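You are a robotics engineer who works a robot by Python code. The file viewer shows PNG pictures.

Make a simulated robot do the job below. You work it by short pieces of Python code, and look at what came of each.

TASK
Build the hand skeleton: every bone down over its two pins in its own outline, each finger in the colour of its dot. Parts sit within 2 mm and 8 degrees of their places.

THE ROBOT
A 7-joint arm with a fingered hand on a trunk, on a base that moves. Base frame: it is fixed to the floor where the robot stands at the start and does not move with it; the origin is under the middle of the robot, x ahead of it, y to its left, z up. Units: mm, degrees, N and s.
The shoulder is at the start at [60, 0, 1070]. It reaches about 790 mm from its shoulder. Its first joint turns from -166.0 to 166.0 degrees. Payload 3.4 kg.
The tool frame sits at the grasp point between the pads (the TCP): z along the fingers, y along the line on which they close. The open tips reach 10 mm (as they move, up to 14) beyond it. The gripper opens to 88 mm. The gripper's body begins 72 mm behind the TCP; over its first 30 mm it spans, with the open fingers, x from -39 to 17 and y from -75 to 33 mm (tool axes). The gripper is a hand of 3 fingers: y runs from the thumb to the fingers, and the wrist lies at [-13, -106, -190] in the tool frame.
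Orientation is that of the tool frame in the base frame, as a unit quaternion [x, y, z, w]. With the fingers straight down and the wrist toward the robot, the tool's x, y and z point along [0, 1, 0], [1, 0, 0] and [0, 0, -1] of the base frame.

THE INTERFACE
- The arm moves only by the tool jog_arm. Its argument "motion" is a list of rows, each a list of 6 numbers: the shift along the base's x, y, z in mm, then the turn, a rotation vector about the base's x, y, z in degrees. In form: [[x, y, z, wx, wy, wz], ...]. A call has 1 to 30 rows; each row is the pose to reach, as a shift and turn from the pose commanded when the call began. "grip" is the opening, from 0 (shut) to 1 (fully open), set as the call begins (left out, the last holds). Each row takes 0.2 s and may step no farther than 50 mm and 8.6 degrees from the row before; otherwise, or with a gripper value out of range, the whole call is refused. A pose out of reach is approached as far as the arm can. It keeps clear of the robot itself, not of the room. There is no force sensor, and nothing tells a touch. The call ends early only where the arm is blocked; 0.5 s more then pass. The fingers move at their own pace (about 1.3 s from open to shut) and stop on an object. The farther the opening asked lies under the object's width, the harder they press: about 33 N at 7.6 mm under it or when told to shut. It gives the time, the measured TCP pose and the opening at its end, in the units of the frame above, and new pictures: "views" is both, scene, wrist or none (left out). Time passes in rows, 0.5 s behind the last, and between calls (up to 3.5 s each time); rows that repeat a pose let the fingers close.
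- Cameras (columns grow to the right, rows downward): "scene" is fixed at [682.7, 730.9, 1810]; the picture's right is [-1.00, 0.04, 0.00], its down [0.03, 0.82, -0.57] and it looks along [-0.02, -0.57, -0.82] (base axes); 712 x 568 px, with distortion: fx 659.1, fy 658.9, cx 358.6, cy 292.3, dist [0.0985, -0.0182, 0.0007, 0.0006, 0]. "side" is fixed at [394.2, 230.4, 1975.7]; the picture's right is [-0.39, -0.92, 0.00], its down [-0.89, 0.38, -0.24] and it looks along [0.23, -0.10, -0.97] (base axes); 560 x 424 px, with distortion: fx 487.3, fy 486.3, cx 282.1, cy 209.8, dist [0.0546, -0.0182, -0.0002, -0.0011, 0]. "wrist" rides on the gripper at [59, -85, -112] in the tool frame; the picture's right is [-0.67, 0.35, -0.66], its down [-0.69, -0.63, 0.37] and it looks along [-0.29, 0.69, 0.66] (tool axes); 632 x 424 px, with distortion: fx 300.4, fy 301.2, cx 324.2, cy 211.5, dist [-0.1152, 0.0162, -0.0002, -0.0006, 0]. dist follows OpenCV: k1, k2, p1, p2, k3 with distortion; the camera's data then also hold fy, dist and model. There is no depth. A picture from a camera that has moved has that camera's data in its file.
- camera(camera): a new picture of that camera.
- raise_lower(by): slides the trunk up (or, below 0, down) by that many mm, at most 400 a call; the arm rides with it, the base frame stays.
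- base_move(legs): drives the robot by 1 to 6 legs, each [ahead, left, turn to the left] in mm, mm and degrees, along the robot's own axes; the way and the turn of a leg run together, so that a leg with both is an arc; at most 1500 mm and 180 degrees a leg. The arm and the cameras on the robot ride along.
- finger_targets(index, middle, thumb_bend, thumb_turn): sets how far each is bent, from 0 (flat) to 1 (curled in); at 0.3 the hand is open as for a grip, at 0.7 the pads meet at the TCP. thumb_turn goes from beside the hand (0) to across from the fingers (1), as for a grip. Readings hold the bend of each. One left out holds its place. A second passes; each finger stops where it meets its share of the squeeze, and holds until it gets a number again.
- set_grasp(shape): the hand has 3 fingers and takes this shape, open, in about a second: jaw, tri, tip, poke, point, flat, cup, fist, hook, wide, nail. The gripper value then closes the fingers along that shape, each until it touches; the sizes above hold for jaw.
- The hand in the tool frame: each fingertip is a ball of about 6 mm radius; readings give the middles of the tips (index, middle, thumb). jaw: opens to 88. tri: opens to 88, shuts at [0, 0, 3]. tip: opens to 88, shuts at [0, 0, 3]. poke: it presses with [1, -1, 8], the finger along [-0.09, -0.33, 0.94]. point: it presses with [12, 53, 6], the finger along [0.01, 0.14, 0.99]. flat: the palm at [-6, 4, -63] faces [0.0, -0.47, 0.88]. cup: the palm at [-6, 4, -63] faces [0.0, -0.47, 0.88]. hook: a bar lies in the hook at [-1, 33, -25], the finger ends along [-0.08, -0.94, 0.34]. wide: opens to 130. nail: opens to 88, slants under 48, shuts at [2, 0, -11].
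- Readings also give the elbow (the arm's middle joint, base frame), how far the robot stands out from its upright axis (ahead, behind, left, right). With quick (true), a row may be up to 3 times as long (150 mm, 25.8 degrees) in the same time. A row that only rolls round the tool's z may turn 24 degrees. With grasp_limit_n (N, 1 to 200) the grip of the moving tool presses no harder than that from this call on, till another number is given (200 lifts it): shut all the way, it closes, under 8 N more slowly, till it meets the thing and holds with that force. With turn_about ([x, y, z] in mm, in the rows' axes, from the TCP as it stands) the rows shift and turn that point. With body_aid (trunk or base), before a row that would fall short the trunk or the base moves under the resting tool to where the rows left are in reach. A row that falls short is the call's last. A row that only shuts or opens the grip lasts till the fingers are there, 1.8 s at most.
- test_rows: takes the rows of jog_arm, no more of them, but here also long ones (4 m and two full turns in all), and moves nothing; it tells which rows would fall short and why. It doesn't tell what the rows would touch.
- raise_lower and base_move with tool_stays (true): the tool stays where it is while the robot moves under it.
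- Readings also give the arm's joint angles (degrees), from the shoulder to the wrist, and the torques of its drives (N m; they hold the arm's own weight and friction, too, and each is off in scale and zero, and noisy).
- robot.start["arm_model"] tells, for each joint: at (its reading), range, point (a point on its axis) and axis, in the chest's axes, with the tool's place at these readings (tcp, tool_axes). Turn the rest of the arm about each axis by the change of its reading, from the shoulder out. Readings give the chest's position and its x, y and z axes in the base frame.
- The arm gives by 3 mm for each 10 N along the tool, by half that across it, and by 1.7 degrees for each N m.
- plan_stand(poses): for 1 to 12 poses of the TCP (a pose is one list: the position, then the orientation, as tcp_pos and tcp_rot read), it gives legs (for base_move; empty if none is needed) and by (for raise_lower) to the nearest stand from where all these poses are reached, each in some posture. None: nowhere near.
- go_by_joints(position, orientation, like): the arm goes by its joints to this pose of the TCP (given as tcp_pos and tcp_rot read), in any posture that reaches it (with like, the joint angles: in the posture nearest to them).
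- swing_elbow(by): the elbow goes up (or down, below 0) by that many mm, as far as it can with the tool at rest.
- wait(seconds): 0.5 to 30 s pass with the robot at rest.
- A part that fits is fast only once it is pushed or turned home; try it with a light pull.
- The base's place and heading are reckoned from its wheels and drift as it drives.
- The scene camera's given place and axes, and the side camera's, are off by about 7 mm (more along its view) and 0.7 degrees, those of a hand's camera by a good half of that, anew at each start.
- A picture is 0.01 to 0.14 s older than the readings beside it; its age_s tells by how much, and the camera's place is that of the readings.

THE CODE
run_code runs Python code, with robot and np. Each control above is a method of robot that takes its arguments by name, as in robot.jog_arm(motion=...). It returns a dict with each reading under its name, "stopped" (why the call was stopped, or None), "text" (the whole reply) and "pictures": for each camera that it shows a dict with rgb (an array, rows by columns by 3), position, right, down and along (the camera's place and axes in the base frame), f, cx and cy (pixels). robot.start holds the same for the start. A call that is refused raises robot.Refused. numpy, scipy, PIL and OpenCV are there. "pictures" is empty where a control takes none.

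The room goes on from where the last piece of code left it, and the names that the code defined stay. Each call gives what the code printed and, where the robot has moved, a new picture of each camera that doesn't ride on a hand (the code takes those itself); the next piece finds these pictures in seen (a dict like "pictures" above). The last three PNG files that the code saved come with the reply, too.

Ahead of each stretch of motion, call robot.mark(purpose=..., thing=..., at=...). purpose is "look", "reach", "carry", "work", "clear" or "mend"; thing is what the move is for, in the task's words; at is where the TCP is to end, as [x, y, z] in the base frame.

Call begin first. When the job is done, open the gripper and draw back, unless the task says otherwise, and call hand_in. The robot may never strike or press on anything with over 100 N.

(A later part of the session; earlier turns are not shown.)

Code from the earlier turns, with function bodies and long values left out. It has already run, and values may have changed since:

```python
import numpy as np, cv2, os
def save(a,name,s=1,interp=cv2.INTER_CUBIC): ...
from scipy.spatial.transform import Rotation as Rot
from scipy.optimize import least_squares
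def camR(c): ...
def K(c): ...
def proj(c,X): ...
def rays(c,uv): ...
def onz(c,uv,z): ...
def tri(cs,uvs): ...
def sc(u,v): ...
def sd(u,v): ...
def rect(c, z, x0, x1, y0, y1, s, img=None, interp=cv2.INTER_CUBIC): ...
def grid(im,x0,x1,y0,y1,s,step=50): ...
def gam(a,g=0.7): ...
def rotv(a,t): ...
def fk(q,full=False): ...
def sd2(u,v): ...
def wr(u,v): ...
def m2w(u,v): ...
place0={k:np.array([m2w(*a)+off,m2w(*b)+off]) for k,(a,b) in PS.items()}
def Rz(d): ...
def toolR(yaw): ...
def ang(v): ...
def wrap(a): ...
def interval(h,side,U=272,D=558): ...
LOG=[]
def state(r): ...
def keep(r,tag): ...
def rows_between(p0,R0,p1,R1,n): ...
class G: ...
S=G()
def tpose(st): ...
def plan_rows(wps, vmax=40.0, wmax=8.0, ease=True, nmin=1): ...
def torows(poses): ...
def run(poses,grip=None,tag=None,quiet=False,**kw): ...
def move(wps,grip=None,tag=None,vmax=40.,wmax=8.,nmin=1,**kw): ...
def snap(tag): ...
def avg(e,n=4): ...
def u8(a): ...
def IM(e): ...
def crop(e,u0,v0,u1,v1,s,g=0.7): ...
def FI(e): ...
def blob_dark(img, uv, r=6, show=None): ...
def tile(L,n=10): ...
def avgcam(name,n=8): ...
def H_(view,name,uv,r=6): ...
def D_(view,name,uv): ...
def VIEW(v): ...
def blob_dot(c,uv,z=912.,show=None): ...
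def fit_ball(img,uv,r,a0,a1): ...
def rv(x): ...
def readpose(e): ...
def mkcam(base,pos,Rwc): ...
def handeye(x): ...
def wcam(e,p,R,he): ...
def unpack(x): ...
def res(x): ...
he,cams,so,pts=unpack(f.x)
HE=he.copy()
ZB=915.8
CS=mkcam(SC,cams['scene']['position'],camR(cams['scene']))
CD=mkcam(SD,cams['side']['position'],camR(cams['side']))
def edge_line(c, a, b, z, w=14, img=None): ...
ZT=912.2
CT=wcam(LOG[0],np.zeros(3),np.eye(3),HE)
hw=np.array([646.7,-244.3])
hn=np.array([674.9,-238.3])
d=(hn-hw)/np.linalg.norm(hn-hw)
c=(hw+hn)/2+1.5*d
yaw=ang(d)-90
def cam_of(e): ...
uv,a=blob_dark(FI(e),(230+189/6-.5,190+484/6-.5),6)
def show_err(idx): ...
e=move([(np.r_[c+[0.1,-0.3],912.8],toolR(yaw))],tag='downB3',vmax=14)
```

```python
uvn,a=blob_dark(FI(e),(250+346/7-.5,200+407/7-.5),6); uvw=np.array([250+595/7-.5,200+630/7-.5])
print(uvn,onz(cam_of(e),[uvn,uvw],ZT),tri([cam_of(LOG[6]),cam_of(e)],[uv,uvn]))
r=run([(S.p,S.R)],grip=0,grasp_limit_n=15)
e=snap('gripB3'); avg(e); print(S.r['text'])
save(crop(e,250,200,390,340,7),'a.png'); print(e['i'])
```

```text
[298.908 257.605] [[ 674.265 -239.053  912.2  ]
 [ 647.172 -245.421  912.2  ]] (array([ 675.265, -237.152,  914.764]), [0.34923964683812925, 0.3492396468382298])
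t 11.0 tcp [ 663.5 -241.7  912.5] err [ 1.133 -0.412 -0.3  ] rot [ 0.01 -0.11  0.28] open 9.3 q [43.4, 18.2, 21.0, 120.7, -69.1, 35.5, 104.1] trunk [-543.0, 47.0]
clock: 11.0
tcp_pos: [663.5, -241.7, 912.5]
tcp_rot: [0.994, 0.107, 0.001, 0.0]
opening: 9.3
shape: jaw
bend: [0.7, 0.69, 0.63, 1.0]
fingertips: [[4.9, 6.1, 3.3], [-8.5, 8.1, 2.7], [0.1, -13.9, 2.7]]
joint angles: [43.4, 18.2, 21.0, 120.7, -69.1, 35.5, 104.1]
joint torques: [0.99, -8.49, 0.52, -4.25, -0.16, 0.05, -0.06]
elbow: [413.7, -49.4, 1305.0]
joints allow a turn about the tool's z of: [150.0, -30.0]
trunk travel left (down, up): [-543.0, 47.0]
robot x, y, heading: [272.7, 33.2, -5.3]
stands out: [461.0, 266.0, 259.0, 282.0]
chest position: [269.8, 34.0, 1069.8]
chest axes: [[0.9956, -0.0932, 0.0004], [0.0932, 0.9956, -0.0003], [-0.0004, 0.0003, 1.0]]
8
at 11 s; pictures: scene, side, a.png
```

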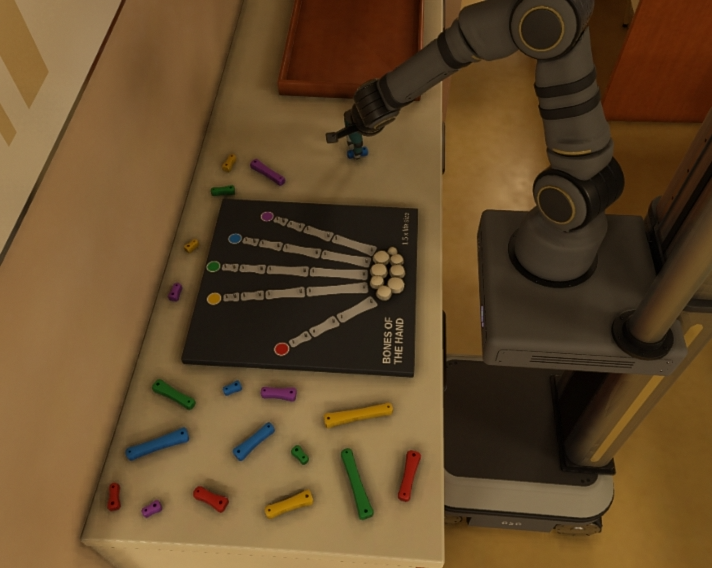

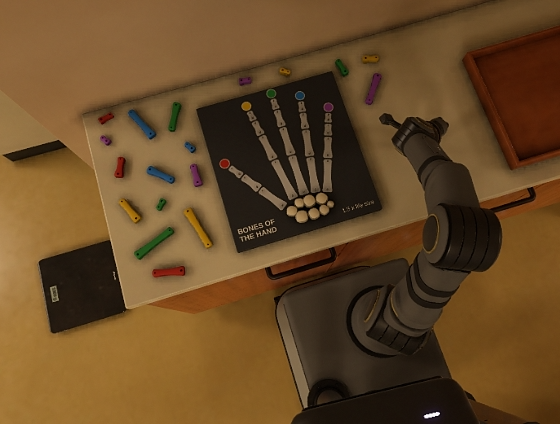

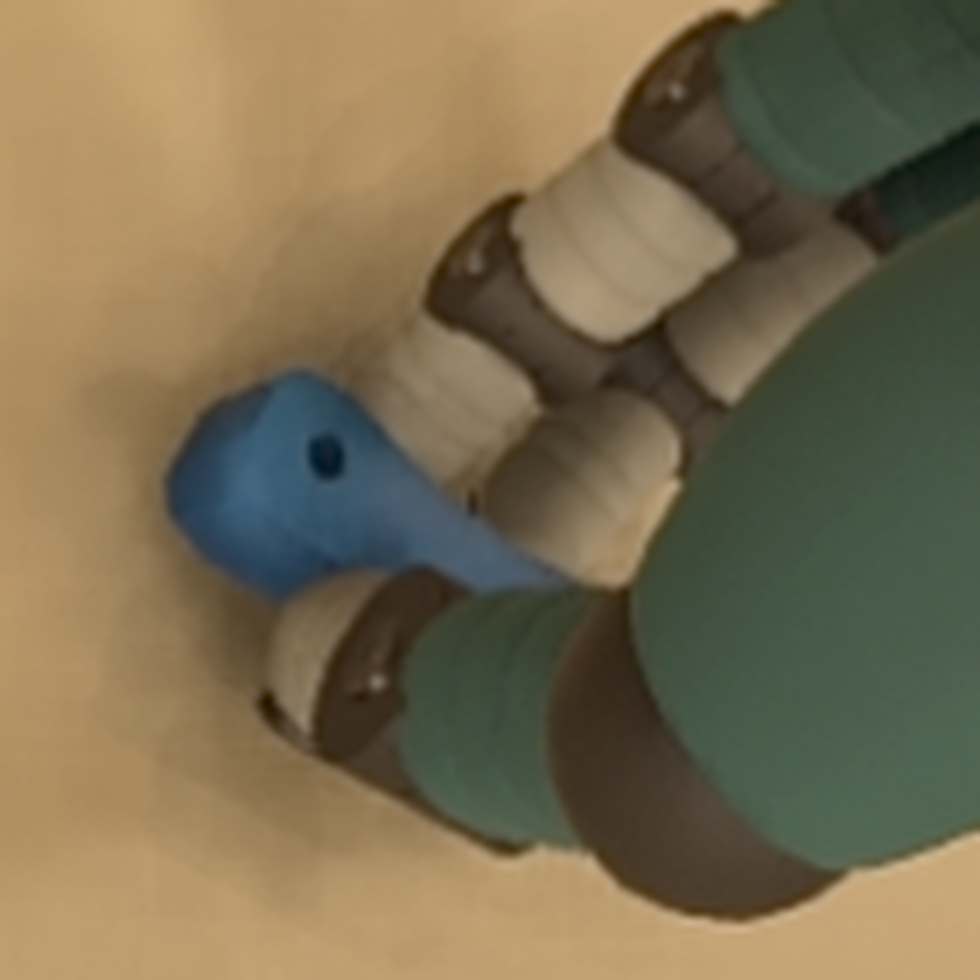

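```python
from scipy import ndimage as ndi
def frame2(a,b):
    d=(np.array(b)-np.array(a))[:2]; d=d/np.linalg.norm(d); return d,np.array([-d[1],d[0]])
def strip(c,o,d,z,s0,s1,w,s=8,img=None):
    n=np.array([-d[1],d[0]]); ss=np.arange(s0,s1,1/s); ww=np.arange(w,-w-1e-9,-1/s)
    P=o[:2]+ss[None,:,None]*d+ww[:,None,None]*n
    uv=proj(c,np.c_[P.reshape(-1,2),np.full(P.size//2,z)]).astype(np.float32).reshape(len(ww),len(ss),2)
    return cv2.remap(FI(c) if img is None else img,uv[...,0],uv[...,1],cv2.INTER_CUBIC),ss,ww
rowsI=[]
for k in 'BP':
    o=place0[k+'1'][0]; d,_=frame2(o,pts['d'+k])
    for v in (3,1,'side'):
        cc=cams[v] if v!='side' else CD
        if v==3: cc=mkcam(LOG[3],cc['position'],camR(cc))
        a,ss,ww=strip(cc,o,d,ZB,-15,245,18,6); rowsI.append(gam(u8(a)))
save(np.vstack(rowsI),'a.png')
rowsI=[]
for k,vs in [('P1',(5,3)),('Y3',(5,)),('G3',(5,)),('B3o',(3,))]:
    o=pts[k+'w']; d,_=frame2(o,pts[k+'n'] if k!='G3' else o+[1,0.08,0])
    for v in vs:
        a,ss,ww=strip(cams[v],o,d,ZT,-20,90,18,8); rowsI.append(gam(u8(a)))
save(np.vstack(rowsI),'b.png')
```

```text
Traceback (most recent call last):
  File "code22", line 12, in <module>
    o=place0[k+'1'][0]; d,_=frame2(o,pts['d'+k])
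                            ~~~~~~^^^^^^^^^^^^^^
  File "code22", line 4, in frame2
    d=(np.array(b)-np.array(a))[:2]; d=d/np.linalg.norm(d); return d,np.array([-d[1],d[0]])
       ~~~~~~~~~~~^~~~~~~~~~~~
ValueError: operands could not be broadcast together with shapes (3,) (2,)
at 11 s; pictures: none, as the robot has not moved
```

```python
def frame2(a,b):
    d=np.array(b,float)[:2]-np.array(a,float)[:2]; d=d/np.linalg.norm(d); return d,np.array([-d[1],d[0]])
rowsI=[]
for k in 'BP':
    o=place0[k+'1'][0]; d,_=frame2(o,pts['d'+k])
    for v in (3,1,'side'):
        cc=cams[v] if v!='side' else CD
        a,ss,ww=strip(cc,o,d,ZB,-15,245,18,6); rowsI.append(gam(u8(a)))
save(np.vstack(rowsI),'a.png')
rowsI=[]
for k,vs in [('P1',(5,3)),('Y3',(5,)),('G3',(5,)),('B3o',(3,))]:
    o=pts[k+'w']; d,_=frame2(o,pts[k+'n'] if k!='G3' else o+[1,0.08,0])
    for v in vs:
        a,ss,ww=strip(cams[v],o,d,ZT,-20,90,18,8); rowsI.append(gam(u8(a)))
save(np.vstack(rowsI),'b.png')
```

```text
at 11 s; pictures: a.png, b.png
```

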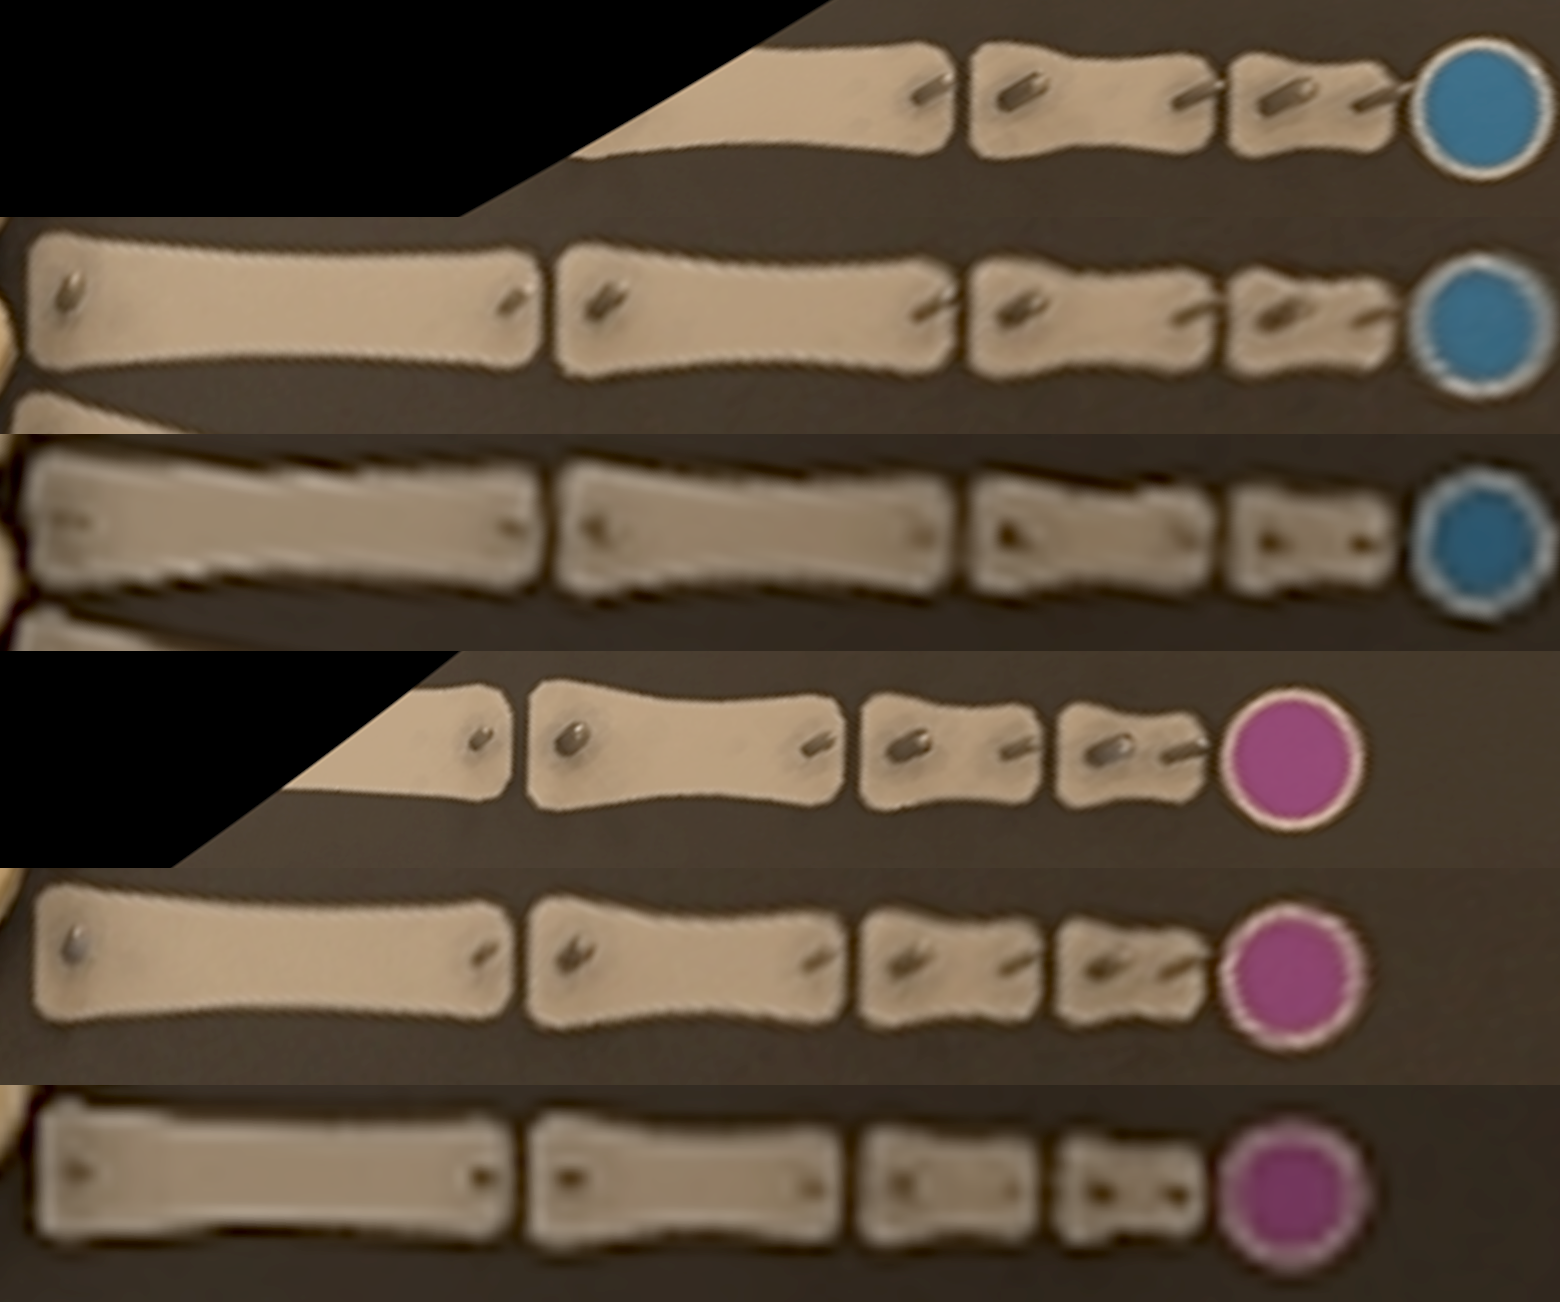

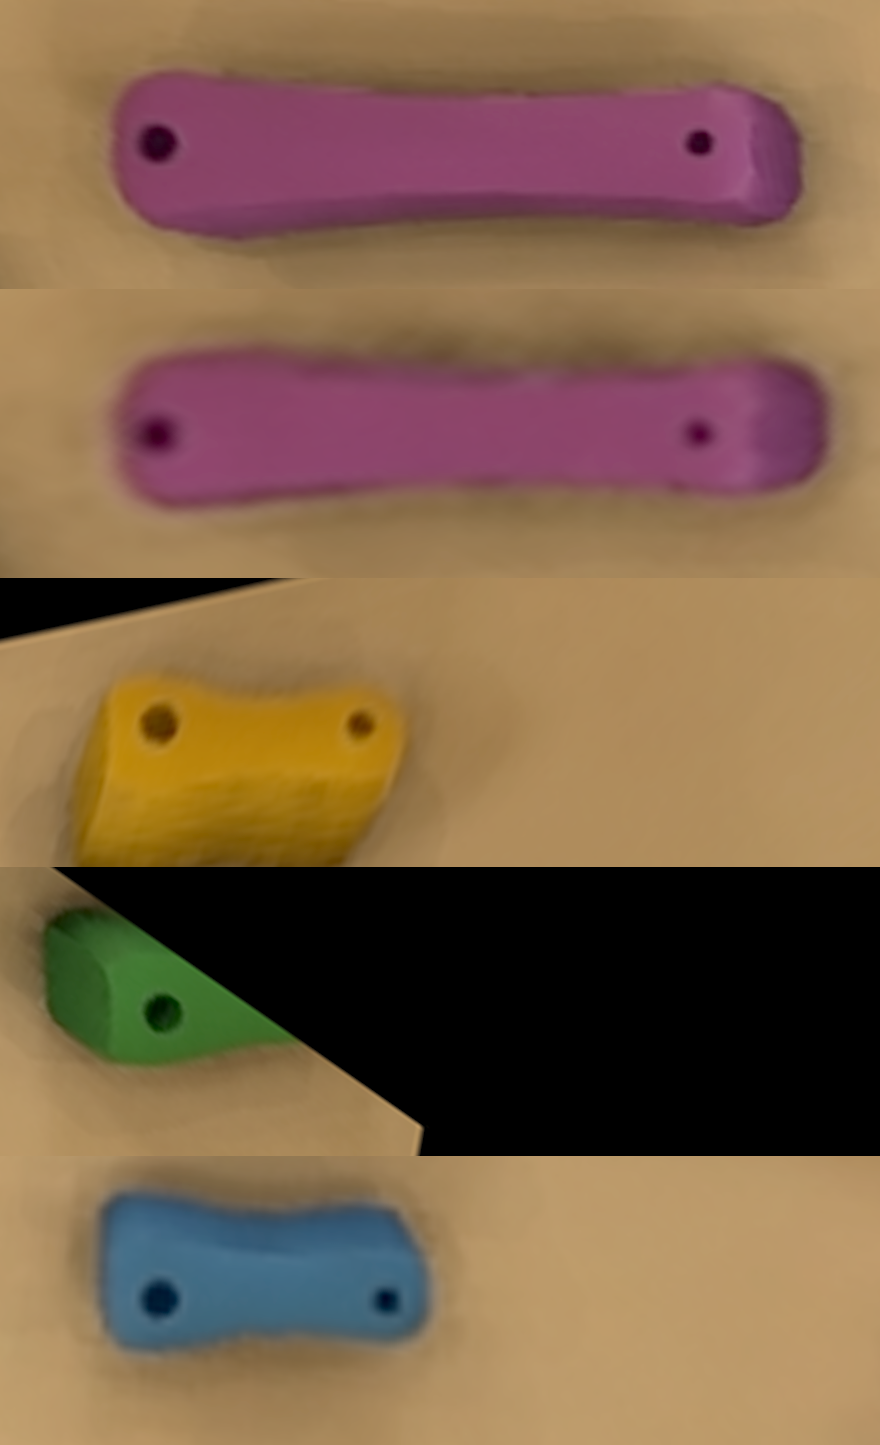

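```python
import matplotlib
```

```text
Traceback (most recent call last):
  File "code24", line 2, in <module>
    import matplotlib
ModuleNotFoundError: No module named 'matplotlib'
at 11 s; pictures: none, as the robot has not moved
```

```python
LUM=np.array([.3,.55,.15],np.float32)
def outlines(cc,k,s=10):
    o=place0[k+'1'][0]; d,n=frame2(o,pts['d'+k])
    a,ss,ww=strip(cc,o,d,ZB,-15,270,16,s); g=a@LUM
    lo=np.percentile(g[g>5],15); hi=np.percentile(g[g>5],80)
    m=(g>(lo+hi)/2).astype(np.uint8); m=ndi.binary_fill_holes(m).astype(np.uint8)
    return g,m,ss,ww,(lo,hi)
for k in 'PB':
    g,m,ss,ww,lh=outlines(cams[3],k); print(k,lh)
    wd=m.sum(0)/10; cen=(m*ww[:,None]).sum(0)/np.maximum(m.sum(0),1)
    lab,nl=ndi.label(wd>3)
    for j in range(1,nl+1):
        i=np.where(lab==j)[0]; print(' seg',ss[i[0]].round(1),ss[i[-1]].round(1),'L',len(i)/10,'cen',np.median(cen[i]).round(2)); print('   ',wd[i][[2,5,10,15]],wd[i][20::10].round(1).tolist(),wd[i][[-15,-10,-5,-2]])
```

```text
P (np.float32(30.886011), np.float32(118.11277))
 seg 35.8 70.2 L 34.5 cen 2.65
    [3.3 3.5 3.9 4.3] [4.7, 5.4, 6.3, 7.0, 7.9, 8.7, 9.5, 10.3, 11.1, 12.0, 12.8, 13.6, 14.5, 15.3, 16.1, 16.9, 17.6, 17.7, 17.8, 17.9, 17.9, 18.0, 18.2, 18.5, 18.7, 19.1, 19.3, 19.5, 18.9, 18.4, 17.8, 15.7, 12.5] [15.7 13.9 12.5 10.5]
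 seg 72.9 125.6 L 52.8 cen 1.95
    [15.1 17.2 18.4 19.5] [20.6, 21.3, 21.5, 21.7, 21.6, 21.4, 21.1, 20.6, 20.5, 20.2, 19.7, 19.5, 19.1, 18.7, 18.4, 17.8, 17.6, 17.2, 16.9, 16.6, 16.2, 16.0, 16.0, 15.8, 15.8, 15.7, 15.6, 15.6, 15.6, 15.5, 15.4, 15.7, 15.9, 16.0, 16.1, 16.4, 16.6, 16.6, 16.8, 17.0, 17.2, 17.4, 17.7, 17.9, 18.3, 18.4, 18.1, 17.7, 17.2, 15.9, 12.4] [15.1 13.5 11.3  6.8]
 seg 128.4 158.3 L 30.0 cen 1.15
    [14.6 15.5 16.9 17.7] [18.5, 19.0, 19.4, 19.2, 19.0, 18.2, 18.0, 17.7, 17.0, 16.4, 15.9, 15.5, 15.4, 15.2, 15.1, 15.1, 14.9, 15.1, 15.2, 15.3, 15.5, 15.7, 13.5, 13.7, 13.6, 13.2, 12.5, 11.2] [12.8 11.2  9.7  6.8]
 seg 161.3 185.4 L 24.2 cen 0.5
    [13.3 14.  15.1 16. ] [16.6, 17.1, 17.2, 16.8, 16.3, 15.9, 15.2, 14.4, 13.9, 13.7, 13.5, 13.4, 13.4, 13.4, 13.4, 12.5, 11.5, 11.6, 12.0, 11.9, 10.9, 9.0, 4.4] [9.7 8.6 7.7 4.4]
 seg 188.5 211.9 L 23.5 cen 0.0
    [ 4.8  7.1  9.9 11.8] [13.3, 15.7, 17.5, 19.2, 20.6, 21.5, 22.4, 23.0, 23.3, 23.5, 23.5, 23.5, 23.1, 22.7, 22.0, 21.2, 20.1, 18.6, 16.8, 14.8, 11.5, 7.5] [11.5  9.8  7.5  5.8]
B (np.float32(30.302343), np.float32(118.97254))
 seg 84.7 143.8 L 59.2 cen 1.66
    [3.1 3.3 3.5 3.6] [3.7, 4.1, 4.6, 5.1, 5.5, 6.2, 6.7, 7.0, 7.6, 8.0, 8.5, 9.2, 9.6, 10.0, 10.5, 11.0, 11.6, 12.1, 12.6, 13.0, 13.7, 14.3, 14.8, 15.4, 15.8, 15.9, 15.7, 15.6, 15.7, 15.7, 15.5, 15.5, 15.7, 15.8, 15.9, 15.9, 16.1, 16.2, 16.3, 16.6, 16.7, 16.7, 16.9, 17.0, 17.0, 17.2, 17.3, 17.5, 17.9, 18.0, 17.9, 16.1, 15.2, 14.9, 14.4, 14.4, 13.1, 9.0] [13.9 12.5 11.   9. ]
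 seg 146.8 187.0 L 40.3 cen 1.05
    [14.9 15.6 16.6 17.8] [18.5, 18.9, 19.1, 19.2, 19.2, 18.8, 18.7, 18.4, 18.2, 17.8, 17.4, 16.7, 16.1, 15.6, 14.9, 14.4, 14.4, 14.4, 14.4, 14.3, 14.3, 14.2, 14.2, 14.3, 14.5, 14.7, 14.9, 15.2, 15.4, 15.7, 15.8, 16.0, 13.8, 13.6, 13.1, 12.6, 12.2, 10.7, 7.3] [11.2  9.8  7.9  6.9]
 seg 190.0 217.0 L 27.1 cen 0.42
    [13.4 14.1 14.9 15.7] [16.3, 16.9, 17.1, 17.0, 16.5, 16.0, 15.6, 15.1, 14.4, 13.8, 13.7, 13.6, 13.5, 13.5, 13.5, 13.7, 13.7, 13.7, 13.2, 12.0, 12.1, 12.2, 11.7, 10.6, 8.3, 3.1] [9.6 8.1 6.8 5.6]
 seg 220.3 243.7 L 23.5 cen -0.05
    [ 6.   8.6  9.9 11.8] [13.9, 16.2, 18.0, 19.4, 20.5, 21.5, 22.3, 22.9, 23.2, 23.5, 23.6, 23.3, 23.1, 22.6, 21.9, 20.8, 19.6, 18.5, 16.9, 14.6, 11.5, 7.2] [11.5  9.8  7.2  5.7]
 seg 269.9 269.9 L 0.1 cen 13.88
Traceback (most recent call last):
  File "code25", line 14, in <module>
    i=np.where(lab==j)[0]; print(' seg',ss[i[0]].round(1),ss[i[-1]].round(1),'L',len(i)/10,'cen',np.median(cen[i]).round(2)); print('   ',wd[i][[2,5,10,15]],wd[i][20::10].round(1).tolist(),wd[i][[-15,-10,-5,-2]])
                                                                                                                                          ~~~~~^^^^^^^^^^^^^
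IndexError: index 2 is out of bounds for axis 0 with size 1
at 11 s; pictures: none, as the robot has not moved
```

```python
from scipy.interpolate import PchipInterpolator
KEYS=sorted(place0)
def knots(L): 
    a=min(5.,0.2*L); b=L-min(6.,0.24*L)
    return np.array([0,0.45*a,a,a+(b-a)*.25,a+(b-a)*.5,a+(b-a)*.75,b,b+(L-b)*.62,L])
def wfun(L,w): return PchipInterpolator(knots(L),w)
# board: per finger origin + angle, per outline s0, L, half widths
FA={}; OL={}
for f_ in 'RYGBP':
    o=place0[f_+'1'][0].copy(); d,n=frame2(o,pts['d'+f_])
    # ends from a view that sees the whole finger
    cc=CD if f_ in 'RY' else cams[1]
    a,ss,ww=strip(cc,o,d,ZB,-15,275,9,10); g=a@LUM
    pr=np.r_[g[30:55],g[-55:-30]].mean(0); mid=(np.percentile(pr,5)+np.percentile(pr,75))/2+6
    lab,nl=ndi.label(pr>mid); segs=[(ss[lab==j][0],ss[lab==j][-1]) for j in range(1,nl+1)]
    print(f_,[(round(a,1),round(b,1)) for a,b in segs], 'dot',((pts['d'+f_][:2]-o)@d).round(1))
    FA[f_]=np.r_[o,ang(d),(pts['d'+f_][:2]-o)@d]
    OL[f_]=segs
```

```text
R [(np.float64(-15.0), np.float64(-10.8)), (np.float64(-2.4), np.float64(64.9)), (np.float64(68.8), np.float64(115.7)), (np.float64(120.0), np.float64(153.3)), (np.float64(158.1), np.float64(160.9)), (np.float64(177.2), np.float64(179.2)), (np.float64(221.8), np.float64(246.3)), (np.float64(261.9), np.float64(274.9))] dot 168.9
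Y [(np.float64(-15.0), np.float64(-12.1)), (np.float64(-6.2), np.float64(93.5)), (np.float64(97.7), np.float64(160.9)), (np.float64(165.3), np.float64(201.0)), (np.float64(205.8), np.float64(229.6)), (np.float64(234.8), np.float64(255.8))] dot 245.5
G [(np.float64(-15.0), np.float64(-13.6)), (np.float64(0.2), np.float64(84.5)), (np.float64(85.6), np.float64(87.1)), (np.float64(91.6), np.float64(97.9)), (np.float64(102.2), np.float64(159.6)), (np.float64(165.3), np.float64(173.0)), (np.float64(175.7), np.float64(206.5)), (np.float64(211.6), np.float64(236.4)), (np.float64(268.3), np.float64(274.9))] dot 253.0
B [(np.float64(-9.2), np.float64(-5.9)), (np.float64(-2.7), np.float64(74.2)), (np.float64(77.9), np.float64(142.9)), (np.float64(147.1), np.float64(186.1)), (np.float64(190.1), np.float64(215.9)), (np.float64(221.6), np.float64(224.1)), (np.float64(239.6), np.float64(242.1)), (np.float64(272.7), np.float64(274.9))] dot 232.0
P [(np.float64(-8.6), np.float64(-4.7)), (np.float64(-3.0), np.float64(69.7)), (np.float64(73.1), np.float64(125.0)), (np.float64(128.7), np.float64(157.5)), (np.float64(161.6), np.float64(184.6)), (np.float64(189.8), np.float64(192.3)), (np.float64(208.1), np.float64(210.9))] dot 200.3
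at 11 s; pictures: none, as the robot has not moved
```

```python
init={'R1':(-6,65.6),'R2':(68.5,116.3),'R3':(119.2,154),'Y1':(-6.5,94.2),'Y2':(97.1,161.6),'Y3':(164.6,202.1),'Y4':(205,230.5),
'G1':(-8,89.1),'G2':(92,161.9),'G3':(164.8,207.8),'G4':(210.7,238),'B1':(-9.5,75),'B2':(77.7,143.8),'B3':(146.8,187),'B4':(190,217),
'P1':(-9,70.2),'P2':(72.9,125.6),'P3':(128.4,158.3),'P4':(161.3,185.4)}
W0={'1':[8,10.6,11.2,9.3,8.2,8.6,9.7,8.6,5.2],'2':[7.6,10.3,10.8,9.2,7.8,8.1,9.2,8.2,5],'3':[7.2,9.2,9.6,8.7,7.2,7.3,8.1,7.2,4.6],'4':[6.5,8.3,8.5,7.7,6.8,6.7,6.9,6.2,4]}
OL={k:np.r_[a,b,W0[k[1] if k[0]!='R' else {'1':'1','2':'2','3':'3'}[k[1]]]] for k,(a,b) in init.items()}
OLW0={k:v[2:].copy() for k,v in OL.items()}
def faxis(f_,fa=None):
    v=(fa or FA)[f_]; t=np.radians(v[2]); return v[:2],np.array([np.cos(t),np.sin(t)]),np.array([-np.sin(t),np.cos(t)])
def contour(k,step=1.0):
    o,d,n=faxis(k[0]); P=[];N=[];T=[]
    if k[1]=='d':
        c=o+d*FA[k[0]][3]; th=np.linspace(0,2*np.pi,48,endpoint=False); N=np.c_[np.cos(th),np.sin(th)]
        return c+N*DOTR,N,np.full(48,3)
    s0,s1=OL[k][:2]; L=s1-s0; w=wfun(L,OL[k][2:]); ss=np.linspace(1.2,L-1.2,int(L/step)); ww=w(ss); dw=w(ss,1)
    for sg in(1,-1):
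        P.append(o+np.outer(s0+ss,d)+sg*np.outer(ww,n)); nn=np.outer(-dw,d)+sg*n; N.append(nn/np.linalg.norm(nn,axis=1,keepdims=True)); T.append(np.zeros(len(ss)))
    for s,sg,hw_,t in((s0,-1,OL[k][2]-0.8,1),(s1,1,OL[k][-1]-0.6,2)):
        y=np.linspace(-hw_,hw_,int(2*hw_/step*1.5)); P.append(o+s*d+np.outer(y,n)); N.append(np.tile(sg*d,(len(y),1))); T.append(np.full(len(y),t))
    return np.vstack(P),np.vstack(N),np.concatenate(T)
DOTR=11.75; PINA,PINB,PINH=6.7,5.3,9.
def pins(k):
    o,d,n=faxis(k[0]); return np.array([o+d*(OL[k][0]+PINA),o+d*(OL[k][1]-PINB)])
def sdist(k,T,P,fa=None,ol=None):
    o,d,n=faxis(k[0],fa); s=(P-o)@d; y=(P-o)@n
    if k[1]=='d': return np.hypot(s-(fa or FA)[k[0]][3],y)-DOTR
    v=(ol or OL)[k]; L=v[1]-v[0]; w=wfun(L,v[2:]); sc_=np.clip(s-v[0],0,L)
    r=(np.abs(y)-w(sc_))/np.sqrt(1+w(sc_,1)**2)
    return np.where(T==0,r,np.where(T==1,v[0]-s,s-v[1]))
PLACED=set()
def find_edges(c,rng=2.5,skip=None,mask=None):
    img=FI(c); g=(img@LUM).astype(np.float32); Hh,Ww=g.shape; out={}
    pinp=np.vstack([pins(k) for k in KEYS]); top=onz(c,proj(c,np.c_[pinp,np.full(len(pinp),ZB+PINH)]),ZB)[:,:2]
    for k in KEYS+[f_+'d' for f_ in 'RYGBP']:
        if k in (PLACED if skip is None else skip): continue
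        P,N,T=contour(k); P3=np.c_[P,np.full(len(P),ZB)]
        Y=(P3-c['position'])@camR(c).T
        ok=(Y[:,2]>20)&(np.hypot(Y[:,0],Y[:,1])<1.55*Y[:,2])
        if ok.sum()<4: continue
        uv=proj(c,P3); tg=proj(c,P3+0.1*np.c_[-N[:,1],N[:,0],0*T])-uv; nn=np.c_[tg[:,1],-tg[:,0]]; nn/=np.linalg.norm(nn,axis=1,keepdims=True)
        du=proj(c,P3+0.1*np.c_[N,0*T])-uv; sc_=(du*nn).sum(1)*10; nn*=np.sign(sc_)[:,None]; sc_=np.abs(sc_)
        ok&=(uv[:,0]>5)&(uv[:,0]<Ww-6)&(uv[:,1]>5)&(uv[:,1]<Hh-6)
        ab=top-pinp; t=np.clip(((P[:,None]-pinp)*ab).sum(2)/((ab*ab).sum(1)+1e-9),0,1); ok&=np.linalg.norm(P[:,None]-pinp-t[...,None]*ab,axis=2).min(1)>2.4+0.8/sc_
        if mask is not None: ok&=~mask[np.clip(uv[:,1].round().astype(int),0,Hh-1),np.clip(uv[:,0].round().astype(int),0,Ww-1)]
        ok&=(T==0)|(sc_>0.65)|(T==3)&(sc_>0.9)
        ok&=~((T==3)&(sc_<0.9))
        if ok.sum()<3: continue
        uv,nn,T,sc_=uv[ok],nn[ok],T[ok],sc_[ok]
        ts=np.arange(-rng-2,rng+2.01,0.125); px=(uv[:,0,None]+nn[:,0,None]*ts).astype(np.float32); py=(uv[:,1,None]+nn[:,1,None]*ts).astype(np.float32)
        pr=cv2.remap(g,px,py,cv2.INTER_CUBIC); pc=cv2.remap(img,px,py,cv2.INTER_LINEAR)
        dg=-np.gradient(ndi.gaussian_filter1d(pr,2,axis=1),axis=1); dg[:,:16]=-1; dg[:,-16:]=-1
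        i=dg.argmax(1); ar=np.arange(len(i)); 
        wi=np.clip(dg-0.55*dg[ar,i][:,None],0,None)*(np.abs(np.arange(len(ts))-i[:,None])<12); te=(wi*ts).sum(1)/(wi.sum(1)+1e-9)
        ins=pc[ar,i-10]; outs=pc[ar,i+10]; li=ins@LUM; lo=outs@LUM
        good=(li>1.7*lo)&(li>45)&(i>16)&(i<len(ts)-17)&(np.abs(outs[:,0]-outs[:,2])<0.9*lo+8)&(outs[:,0]>=outs[:,1]-3)
        good&=np.where(T==3,True,(ins[:,2]>0.42*ins[:,0])&(ins[:,2]<0.85*ins[:,0])&(ins[:,1]>0.68*ins[:,0]))
        if good.sum()>=3: out[k]=((uv+nn*te[:,None])[good],T[good],sc_[good])
    return out
def edge_res(c,E,bias=0,fa=None,ol=None,z=None):
    return np.concatenate([sdist(k,T,onz(c,uv,ZB if z is None else z)[:,:2],fa,ol)*sc_-bias for k,(uv,T,sc_) in E.items()])
def refit_model(views):
    # views: list of (cam,E,bias,weight)
    for f_ in 'RYGBP':
        ks=[k for k in KEYS if k[0]==f_]; data=[]
        for c,E,b,wt in views:
            for k in ks+[f_+'d']:
                if k in E: data.append((k,E[k][1],onz(c,E[k][0],ZB)[:,:2],E[k][2],b,wt))
        D={}
        for k in ks+[f_+'d']:
            dd=[x for x in data if x[0]==k]
            if dd: D[k]=(np.concatenate([x[1] for x in dd]),np.vstack([x[2] for x in dd]),np.concatenate([x[3] for x in dd]),np.concatenate([np.full(len(x[1]),x[4]) for x in dd]),np.concatenate([np.full(len(x[1]),x[5]) for x in dd]))
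        o,d,n=faxis(f_); fa0=FA[f_].copy()
        def un(x):
            fa={f_:np.r_[o+n*x[0],fa0[2]+x[1],fa0[3]+x[2]]}; ol={k:OL[k]+x[3+11*i:14+11*i] for i,k in enumerate(ks)}; return fa,ol
        def rs(x):
            fa,ol=un(x); r=[(sdist(k,T,P,fa,ol)*sc_-b)*wt/0.2 for k,(T,P,sc_,b,wt) in D.items()]
            r+=[(ol[k][2:]-OLW0[k])/0.7 for k in ks]; r+=[np.array([(ol[b][0]-ol[a][1]-2.85)/0.1 for a,b in zip(ks,ks[1:])]),np.array([(fa[f_][3]-ol[ks[-1]][1]-14.9)/0.15]),x[:3]/5,np.array([x[3]/1.5])]
            return np.concatenate(r)
        x=least_squares(rs,np.zeros(3+11*len(ks)),loss='soft_l1',max_nfev=15).x; fa,ol=un(x); FA.update(fa); OL.update(ol)
def refine_cam(c,E,sp=3.,sr=0.5,bias0=0.):
    def cam(x): return mkcam(c,c['position']+x[:3],rv(x[3:6])@camR(c))
    f=least_squares(lambda x:np.r_[edge_res(cam(x),E,x[6])/0.25,x[:3]/sp,x[3:6]/sr,(x[6]-bias0)/0.1],np.r_[np.zeros(6),bias0],loss='soft_l1')
    r=edge_res(cam(f.x),E,f.x[6]); return cam(f.x),f.x,1.48*np.median(np.abs(r)),len(r),np.sqrt(np.diag(np.linalg.inv(f.jac.T@f.jac)))
BV={1:cams[1],3:cams[3],'scene':cams['scene'],'side':cams['side'],0:cams[0]}
BV['scene']=CS; BV['side']=CD
bias={v:0 for v in BV}
for it in range(3):
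    EE={v:find_edges(c,2.5 if it==0 else 1.5) for v,c in BV.items()}
    refit_model([(BV[v],EE[v],bias[v],1) for v in BV])
    for v in BV:
        c2,x,s_,n_,sg=refine_cam(BV[v],EE[v],0.3,0.05); bias[v]=x[6]; BV[v]=c2
        if it==2: print(v,x,round(s_,3),n_)
for k in KEYS: print(k,'L %.2f'%(OL[k][1]-OL[k][0]),OL[k].round(1))
print(FA)
```

```text
1 [-0.001  0.007 -0.024 -0.002 -0.002  0.    -0.003] 0.1 1930
3 [-0.015  0.043 -0.076 -0.014 -0.012  0.001 -0.051] 0.126 713
scene [ 0.05   0.025 -0.056 -0.003 -0.003 -0.003  0.049] 0.128 1843
side [-0.013  0.021  0.003 -0.001 -0.    -0.003 -0.034] 0.1 2021
0 [-0.259  0.176 -0.157 -0.005 -0.032 -0.009  0.005] 0.093 1846
B1 L 85.34 [-10.3  75.    7.8  10.7  10.9   9.2   8.2   8.4   9.3   8.7   5.2]
B2 L 66.17 [ 77.7 143.9   7.4  10.1  10.6   9.    7.8   8.    9.1   8.1   4.7]
B3 L 40.42 [146.7 187.1   6.9   9.3   9.7   8.5   7.1   7.3   8.2   7.4   4.5]
B4 L 27.24 [190.  217.2   6.2   8.2   8.5   7.5   6.9   6.8   7.3   6.7   3.5]
G1 L 97.48 [-8.9 88.6  7.6 10.7 10.9  9.3  8.2  8.2  9.3  8.7  5.1]
G2 L 71.21 [ 91.3 162.5   7.3  10.3  10.7   9.    7.9   8.1   9.    7.7   3.9]
G3 L 42.95 [165.3 208.3   7.2   9.3   9.7   8.3   6.9   7.3   8.1   7.2   4.4]
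G4 L 27.45 [210.9 238.3   6.1   8.2   8.6   7.7   6.8   6.7   7.3   6.6   3.8]
P1 L 79.42 [-9.1 70.3  7.7 10.7 11.   9.3  8.2  8.3  9.4  8.7  4.7]
P2 L 52.55 [ 73.1 125.6   7.4  10.3  10.8   9.2   7.7   8.    9.    8.4   4.9]
P3 L 29.98 [128.5 158.5   6.9   9.2   9.5   8.6   7.6   7.5   8.    7.6   4. ]
P4 L 24.18 [161.3 185.5   6.1   8.3   8.5   7.6   6.9   6.7   7.2   6.9   3.7]
R1 L 69.54 [-3.4 66.1  7.8 10.6 11.   9.4  8.2  8.4  9.4  8.5  4.9]
R2 L 47.66 [ 68.9 116.6   7.7  10.3  10.8   9.3   7.8   8.1   9.1   8.5   5.1]
R3 L 34.64 [119.4 154.    7.    8.    8.7   7.7   6.4   6.6   7.3   6.7   4.6]
Y1 L 100.59 [-6.1 94.5  8.3 11.4 11.   9.2  8.2  8.4  9.2  8.7  4.9]
Y2 L 64.91 [ 97.3 162.2   7.5  10.1  10.6   9.    7.9   7.9   9.1   8.1   4.7]
Y3 L 37.22 [165.  202.2   7.3   9.2   9.6   8.4   6.9   7.5   8.3   7.3   4.6]
Y4 L 25.62 [205.1 230.7   6.3   8.1   8.4   7.6   6.8   6.8   7.2   6.7   3.8]
{'R': array([645.277, 122.86 ,  30.123, 168.974]), 'Y': array([659.994,  94.732,   3.104, 245.61 ]), 'G': array([660.732,  67.474,  -5.88 , 253.226]), 'B': array([656.317,  40.298, -14.87 , 232.053]), 'P': array([645.053,  15.028, -24.844, 200.299])}
at 11 s; pictures: none, as the robot has not moved
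```

```python
def zoom(c,u0,v0,u1,v1,s,g=0.7):
    im=crop(c,u0,v0,u1,v1,s,g).copy()
    def tf(uv): return ((np.atleast_2d(uv)-[u0,v0]+.5)*s-.5)
    return im,tf
def poly(im,uv,col,closed=True,th=1): cv2.polylines(im,[np.round(uv*16).astype(np.int32)],closed,col,th,cv2.LINE_AA,4)
def dots(im,uv,col,r=1):
    for p in uv: cv2.circle(im,tuple(np.round(p*16).astype(int)),int(r*16),col,-1,cv2.LINE_AA,4)
TH=np.linspace(0,2*np.pi,24,endpoint=False); CIR=np.c_[np.cos(TH),np.sin(TH),0*TH]
def draw_pins(im,tf,c,ks,col=(0,255,255)):
    for k in ks:
        for p,r in zip(pins(k),(2.0,1.35)):
            P=np.vstack([np.r_[p,ZB]+r*CIR,np.r_[p,ZB+PINH-1]+r*CIR,np.r_[p,ZB+PINH]+r*.5*CIR])
            uv=tf(proj(c,P)); poly(im,cv2.convexHull(uv.astype(np.float32)).reshape(-1,2),col)
c=BV[3]
im,tf=zoom(c,20,50,100,130,12); draw_pins(im,tf,c,['B2','B3','B4']); save(im,'a.png')
im,tf=zoom(c,15,115,145,245,9); draw_pins(im,tf,c,['P1','P2','P3','P4']); save(im,'b.png')
```

```text
at 11 s; pictures: a.png, b.png
```

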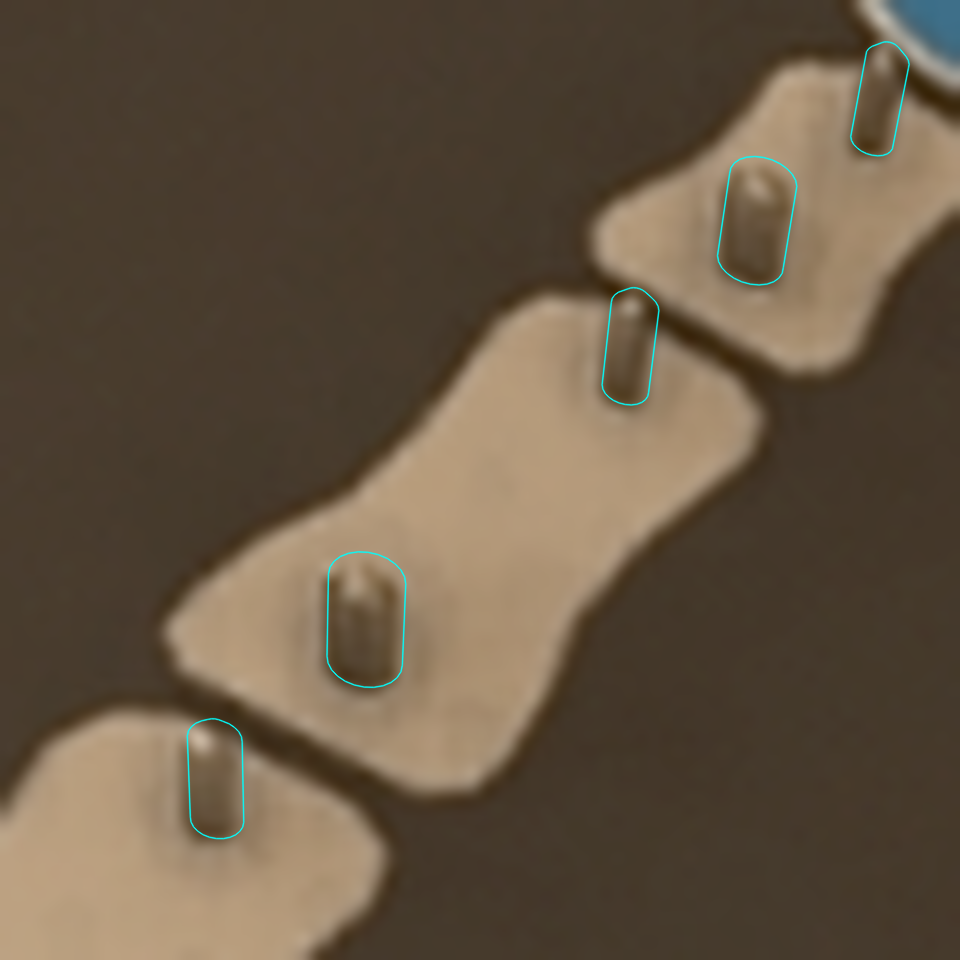

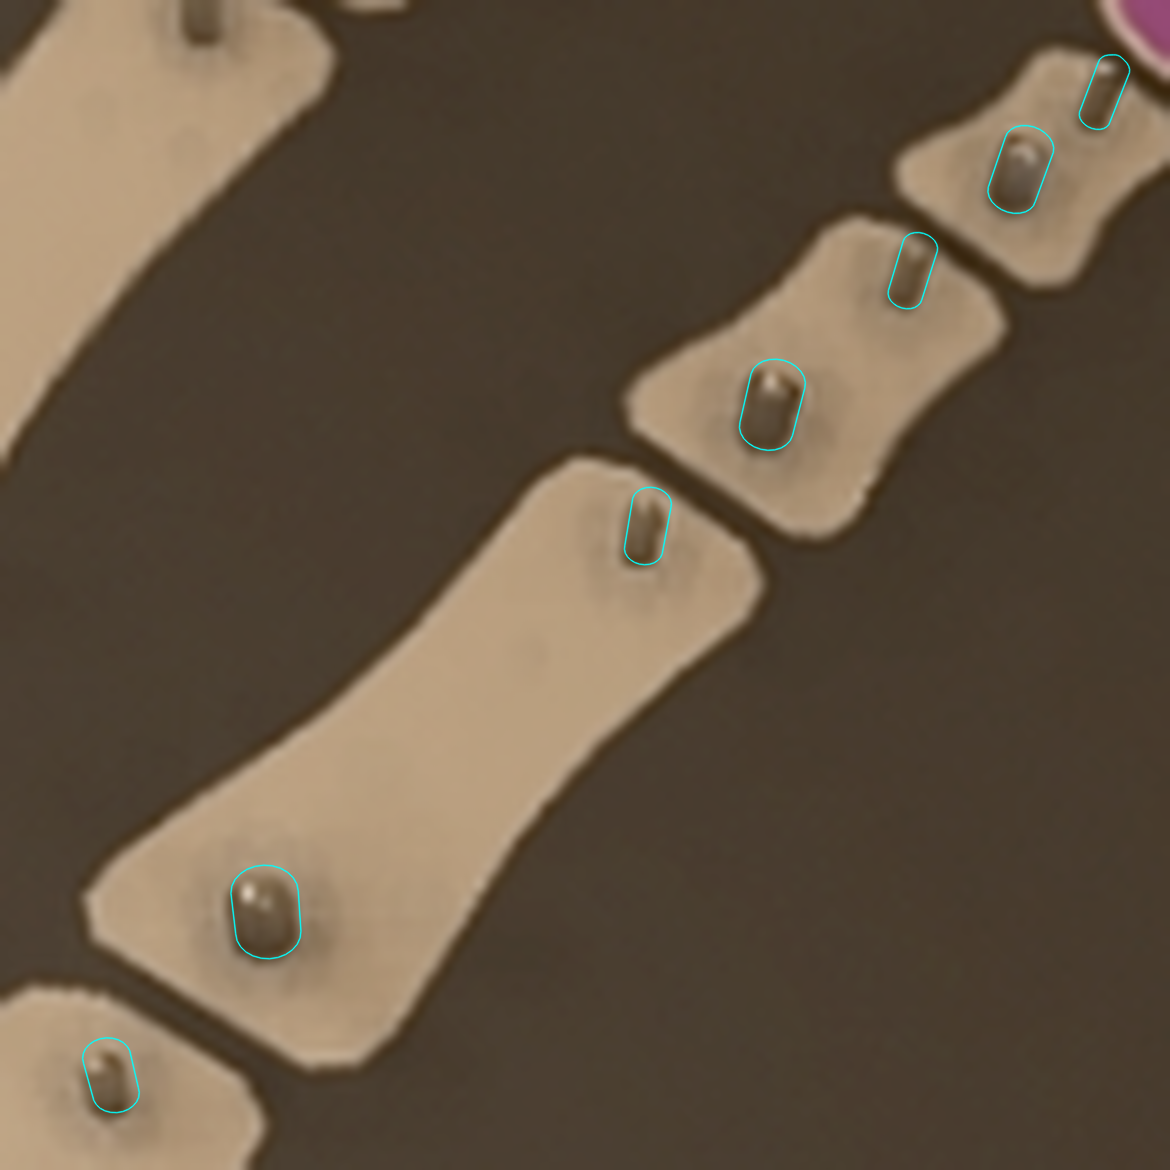

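```python
from scipy.spatial import cKDTree
PINH=8.5
def boneness(px,col):
    R,Gc,B=[px[...,i]+2. for i in range(3)]
    if col=='B': return np.log(B/R)-np.log(0.95)
    if col=='G': return np.minimum(np.log(Gc/R)-np.log(1.25),np.log(Gc/B)-np.log(1.75))
    if col=='R': return np.log(R/Gc)-np.log(2.5)
    if col=='P': return np.minimum(np.log(B/Gc)-np.log(0.95),np.log(R/Gc)-np.log(1.4))
    if col=='Y': return np.minimum(np.log(0.24)-np.log(B/R),np.log(Gc/R)-np.log(0.45))
SHP=dict(h=11.,n=3.5,m=1.2,ea=6.5,eb=5.3,ta=0.9,tb=0.75,me=0.,hw=0.)
PHI=np.linspace(0,2*np.pi,96,endpoint=False)
def spacing(k): return OL[k][1]-OL[k][0]-PINA-PINB
def mesh(k,sp=None,dw=None):
    sp=sp or SHP; L=OL[k][1]-OL[k][0]; D=spacing(k); ns=int(L/0.45)
    u=np.linspace(0,L,ns); x=np.interp(u,[0,PINA,L-PINB,L],[-sp['ea'],0,D,D+sp['eb']])
    wk=OL[k][2:].copy(); wk[[0,-1]]+=sp['me']
    if dw is not None: wk=wk+dw
    a=wfun(L,wk)(u)-sp['m']
    tap=1-(1-sp['ta'])*np.clip(1-u/3.,0,1)**2-(1-sp['tb'])*np.clip(1-(L-u)/4.,0,1)**2
    b=sp['h']/2*tap
    cx,sx=np.cos(PHI),np.sin(PHI); rho=(np.abs(cx)**sp['n']+np.abs(sx)**sp['n'])**(-1/sp['n'])
    V=np.empty((ns,len(PHI),3)); V[...,0]=x[:,None]; V[...,1]=a[:,None]*rho*cx; V[...,2]=sp['h']/2+b[:,None]*rho*sx
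    return V
def sil(c,Vw):
    ns,m,_=Vw.shape; uv=proj(c,Vw.reshape(-1,3)); o=np.floor(uv.min(0))-3; s=8
    q=(uv-o)*s; M=np.zeros((int(q[:,1].max())+24,int(q[:,0].max())+24),np.uint8); q3=q.reshape(ns,m,2)
    for i in range(0,ns-1): cv2.fillConvexPoly(M,np.round(cv2.convexHull(q3[i:i+2].reshape(-1,2).astype(np.float32))*16).astype(np.int32),1,8,4)
    cs=max(cv2.findContours(M,0,1)[0],key=len).reshape(-1,2).astype(float)
    sm=ndi.gaussian_filter1d(cs,6,axis=0,mode='wrap'); tg=np.roll(sm,-1,0)-np.roll(sm,1,0); nn=np.c_[tg[:,1],-tg[:,0]]; nn/=np.linalg.norm(nn,axis=1,keepdims=True)
    cs,nn=cs[::7],nn[::7]; t=(cs+nn*4).round().astype(int)
    if M[t[:,1],t[:,0]].mean()>0.5: nn=-nn
    _,ii=cKDTree(q).query(cs,k=6); best=(q[ii]*nn[:,None]).sum(2).argmax(1); idx=ii[np.arange(len(ii)),best]
    return idx,uv[idx],nn
def bone_edges(c,col,Vw,rng=2.,mask=None):
    img=FI(c); idx,uv,nn=sil(c,Vw); Hh,Ww=img.shape[:2]
    ts=np.arange(-rng-2.5,rng+2.51,0.125); px=(uv[:,0,None]+nn[:,0,None]*ts).astype(np.float32); py=(uv[:,1,None]+nn[:,1,None]*ts).astype(np.float32)
    pc=cv2.remap(img,px,py,cv2.INTER_CUBIC); bn=boneness(np.clip(pc,0,255),col)>0; out=[]
    for j in range(len(idx)):
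        if not(4<uv[j,0]<Ww-5 and 4<uv[j,1]<Hh-5): continue
        if mask is not None and mask[int(round(uv[j,1])),int(round(uv[j,0]))]: continue
        tr=np.where(bn[j,:-1]&~bn[j,1:])[0]; tr=tr[(tr>=20)&(tr<len(ts)-21)]
        if len(tr)==0: continue
        i=tr[np.abs(ts[tr]).argmin()]
        if not bn[j,i-14:i].all() or bn[j,i+6:i+18].any(): continue
        for it in range(2):
            F=pc[j,i-14:i-9].mean(0); B=pc[j,i+10:i+15].mean(0); dv=F-B
            al=(pc[j,i-9:i+10]-B)@dv/(dv@dv); cr=np.where((al[:-1]>=.5)&(al[1:]<.5))[0]
            if len(cr)==0: te=None; break
            a=cr[np.abs(cr-9).argmin()]; te=ts[i-9+a]+0.125*(al[a]-.5)/(al[a]-al[a+1]); i=int(np.clip(i-9+a,15,len(ts)-16))
        if te is None or np.linalg.norm(dv)<18: continue
        out.append((idx[j],*(uv[j]+nn[j]*te),*nn[j]))
    return np.array(out).reshape(-1,5)
def bpose(x): return np.array(x[:3]),Rz(x[3])@rv([0,x[5],0])@rv([x[4],0,0])   # x,y,z,yaw,roll,pitch
def placeV(V,x): p,R=bpose(x); return V@R.T+p
def holesV(k,sp=None): h=(sp or SHP)['h']; return np.array([[0,0,h],[spacing(k),0,h]])
def sil_res(c,Vw,E): return ((proj(c,Vw.reshape(-1,3)[E[:,0].astype(int)])-E[:,1:3])*E[:,3:5]).sum(1)
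def draw_bone(c,k,x,E=None,s=7,pad=14,dw=None):
    Vw=placeV(mesh(k,dw=dw),x); idx,uv,nn=sil(c,Vw); u0,v0=np.maximum(uv.min(0)-pad,0).astype(int); u1,v1=(uv.max(0)+pad).astype(int)
    im,tf=zoom(c,u0,v0,u1,v1,s); poly(im,tf(uv),(255,255,255))
    for hv,r in zip(holesV(k),(2.4,1.7)): poly(im,tf(proj(c,placeV(hv+r*CIR,x))),(255,255,255))
    if E is not None and len(E): dots(im,tf(E[:,1:3]),(255,0,0) if k[0]!='R' else (0,255,0),1.5)
    return im
def hcat(L):
    h=max(a.shape[0] for a in L); return np.hstack([np.pad(a,((0,h-a.shape[0]),(0,4),(0,0))) for a in L])
# shape fit on four views with known holes
def pose_from_holes(w,n,z): return np.r_[w[:2],z,ang(n[:2]-w[:2]),0,0]
sets=[('P1',cams[5],pts['P1w'],pts['P1n']),('P1',cams[3],pts['P1w'],pts['P1n']),('Y3',cams[5],pts['Y3w'],pts['Y3n']),('B3',cams[3],pts['B3ow'],pts['B3on']),('Y3',cams[3],pts['Y3w'],pts['Y3n'])]
c7=cam_of(LOG[7]); h7=onz(c7,[uvw,uvn],ZT); sets.append(('B3',c7,h7[0],h7[1]))
print([(k,round(spacing(k),2),round(np.linalg.norm(w-n),2)) for k,c,w,n in sets])
pn=['h','n','m','ea','eb','ta','tb','me']
for it in range(4):
    def poses(sp): return [pose_from_holes(w,n,(w[2]+n[2])/2-sp['h']) for k,c,w,n in sets]
    Es=[bone_edges(c,k[0],placeV(mesh(k),x),3 if it==0 else 1.5) for (k,c,w,n),x in zip(sets,poses(SHP))]
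    def rs(x):
        sp=dict(SHP); sp.update(zip(pn,x))
        return np.concatenate([sil_res(c,placeV(mesh(k,sp),xx),E) for (k,c,w,n),xx,E in zip(sets,poses(sp),Es)])/0.25
    f=least_squares(rs,[SHP[a] for a in pn],loss='soft_l1'); SHP.update(zip(pn,f.x)); print(f.x,1.48*np.median(np.abs(f.fun))*.25,[len(E) for E in Es])
save(hcat([draw_bone(c,k,x,E,6,6) for (k,c,w,n),x,E in zip(sets,poses(SHP),Es)]),'a.png')
```

```text
[('P1', np.float64(67.42), np.float64(67.85)), ('P1', np.float64(67.42), np.float64(67.85)), ('Y3', np.float64(25.22), np.float64(25.2)), ('B3', np.float64(28.42), np.float64(28.22)), ('Y3', np.float64(25.22), np.float64(25.2)), ('B3', np.float64(28.42), np.float64(27.83))]
[14.158  3.066  0.779  6.049  5.259  0.942  0.976  0.306] 0.4369283513386871 [261, 130, 139, 133, 72, 130]
[14.338  3.085  0.791  6.074  5.674  0.931  0.938  0.502] 0.4300653539028542 [283, 135, 168, 135, 75, 114]
[14.38   3.065  0.78   6.016  5.844  0.94   0.894  0.646] 0.4428138036757502 [290, 135, 174, 136, 76, 106]
[14.401  3.058  0.776  5.999  5.837  0.942  0.896  0.688] 0.43830932791107746 [291, 136, 174, 137, 77, 106]
at 11 s; pictures: none, as the robot has not moved
```

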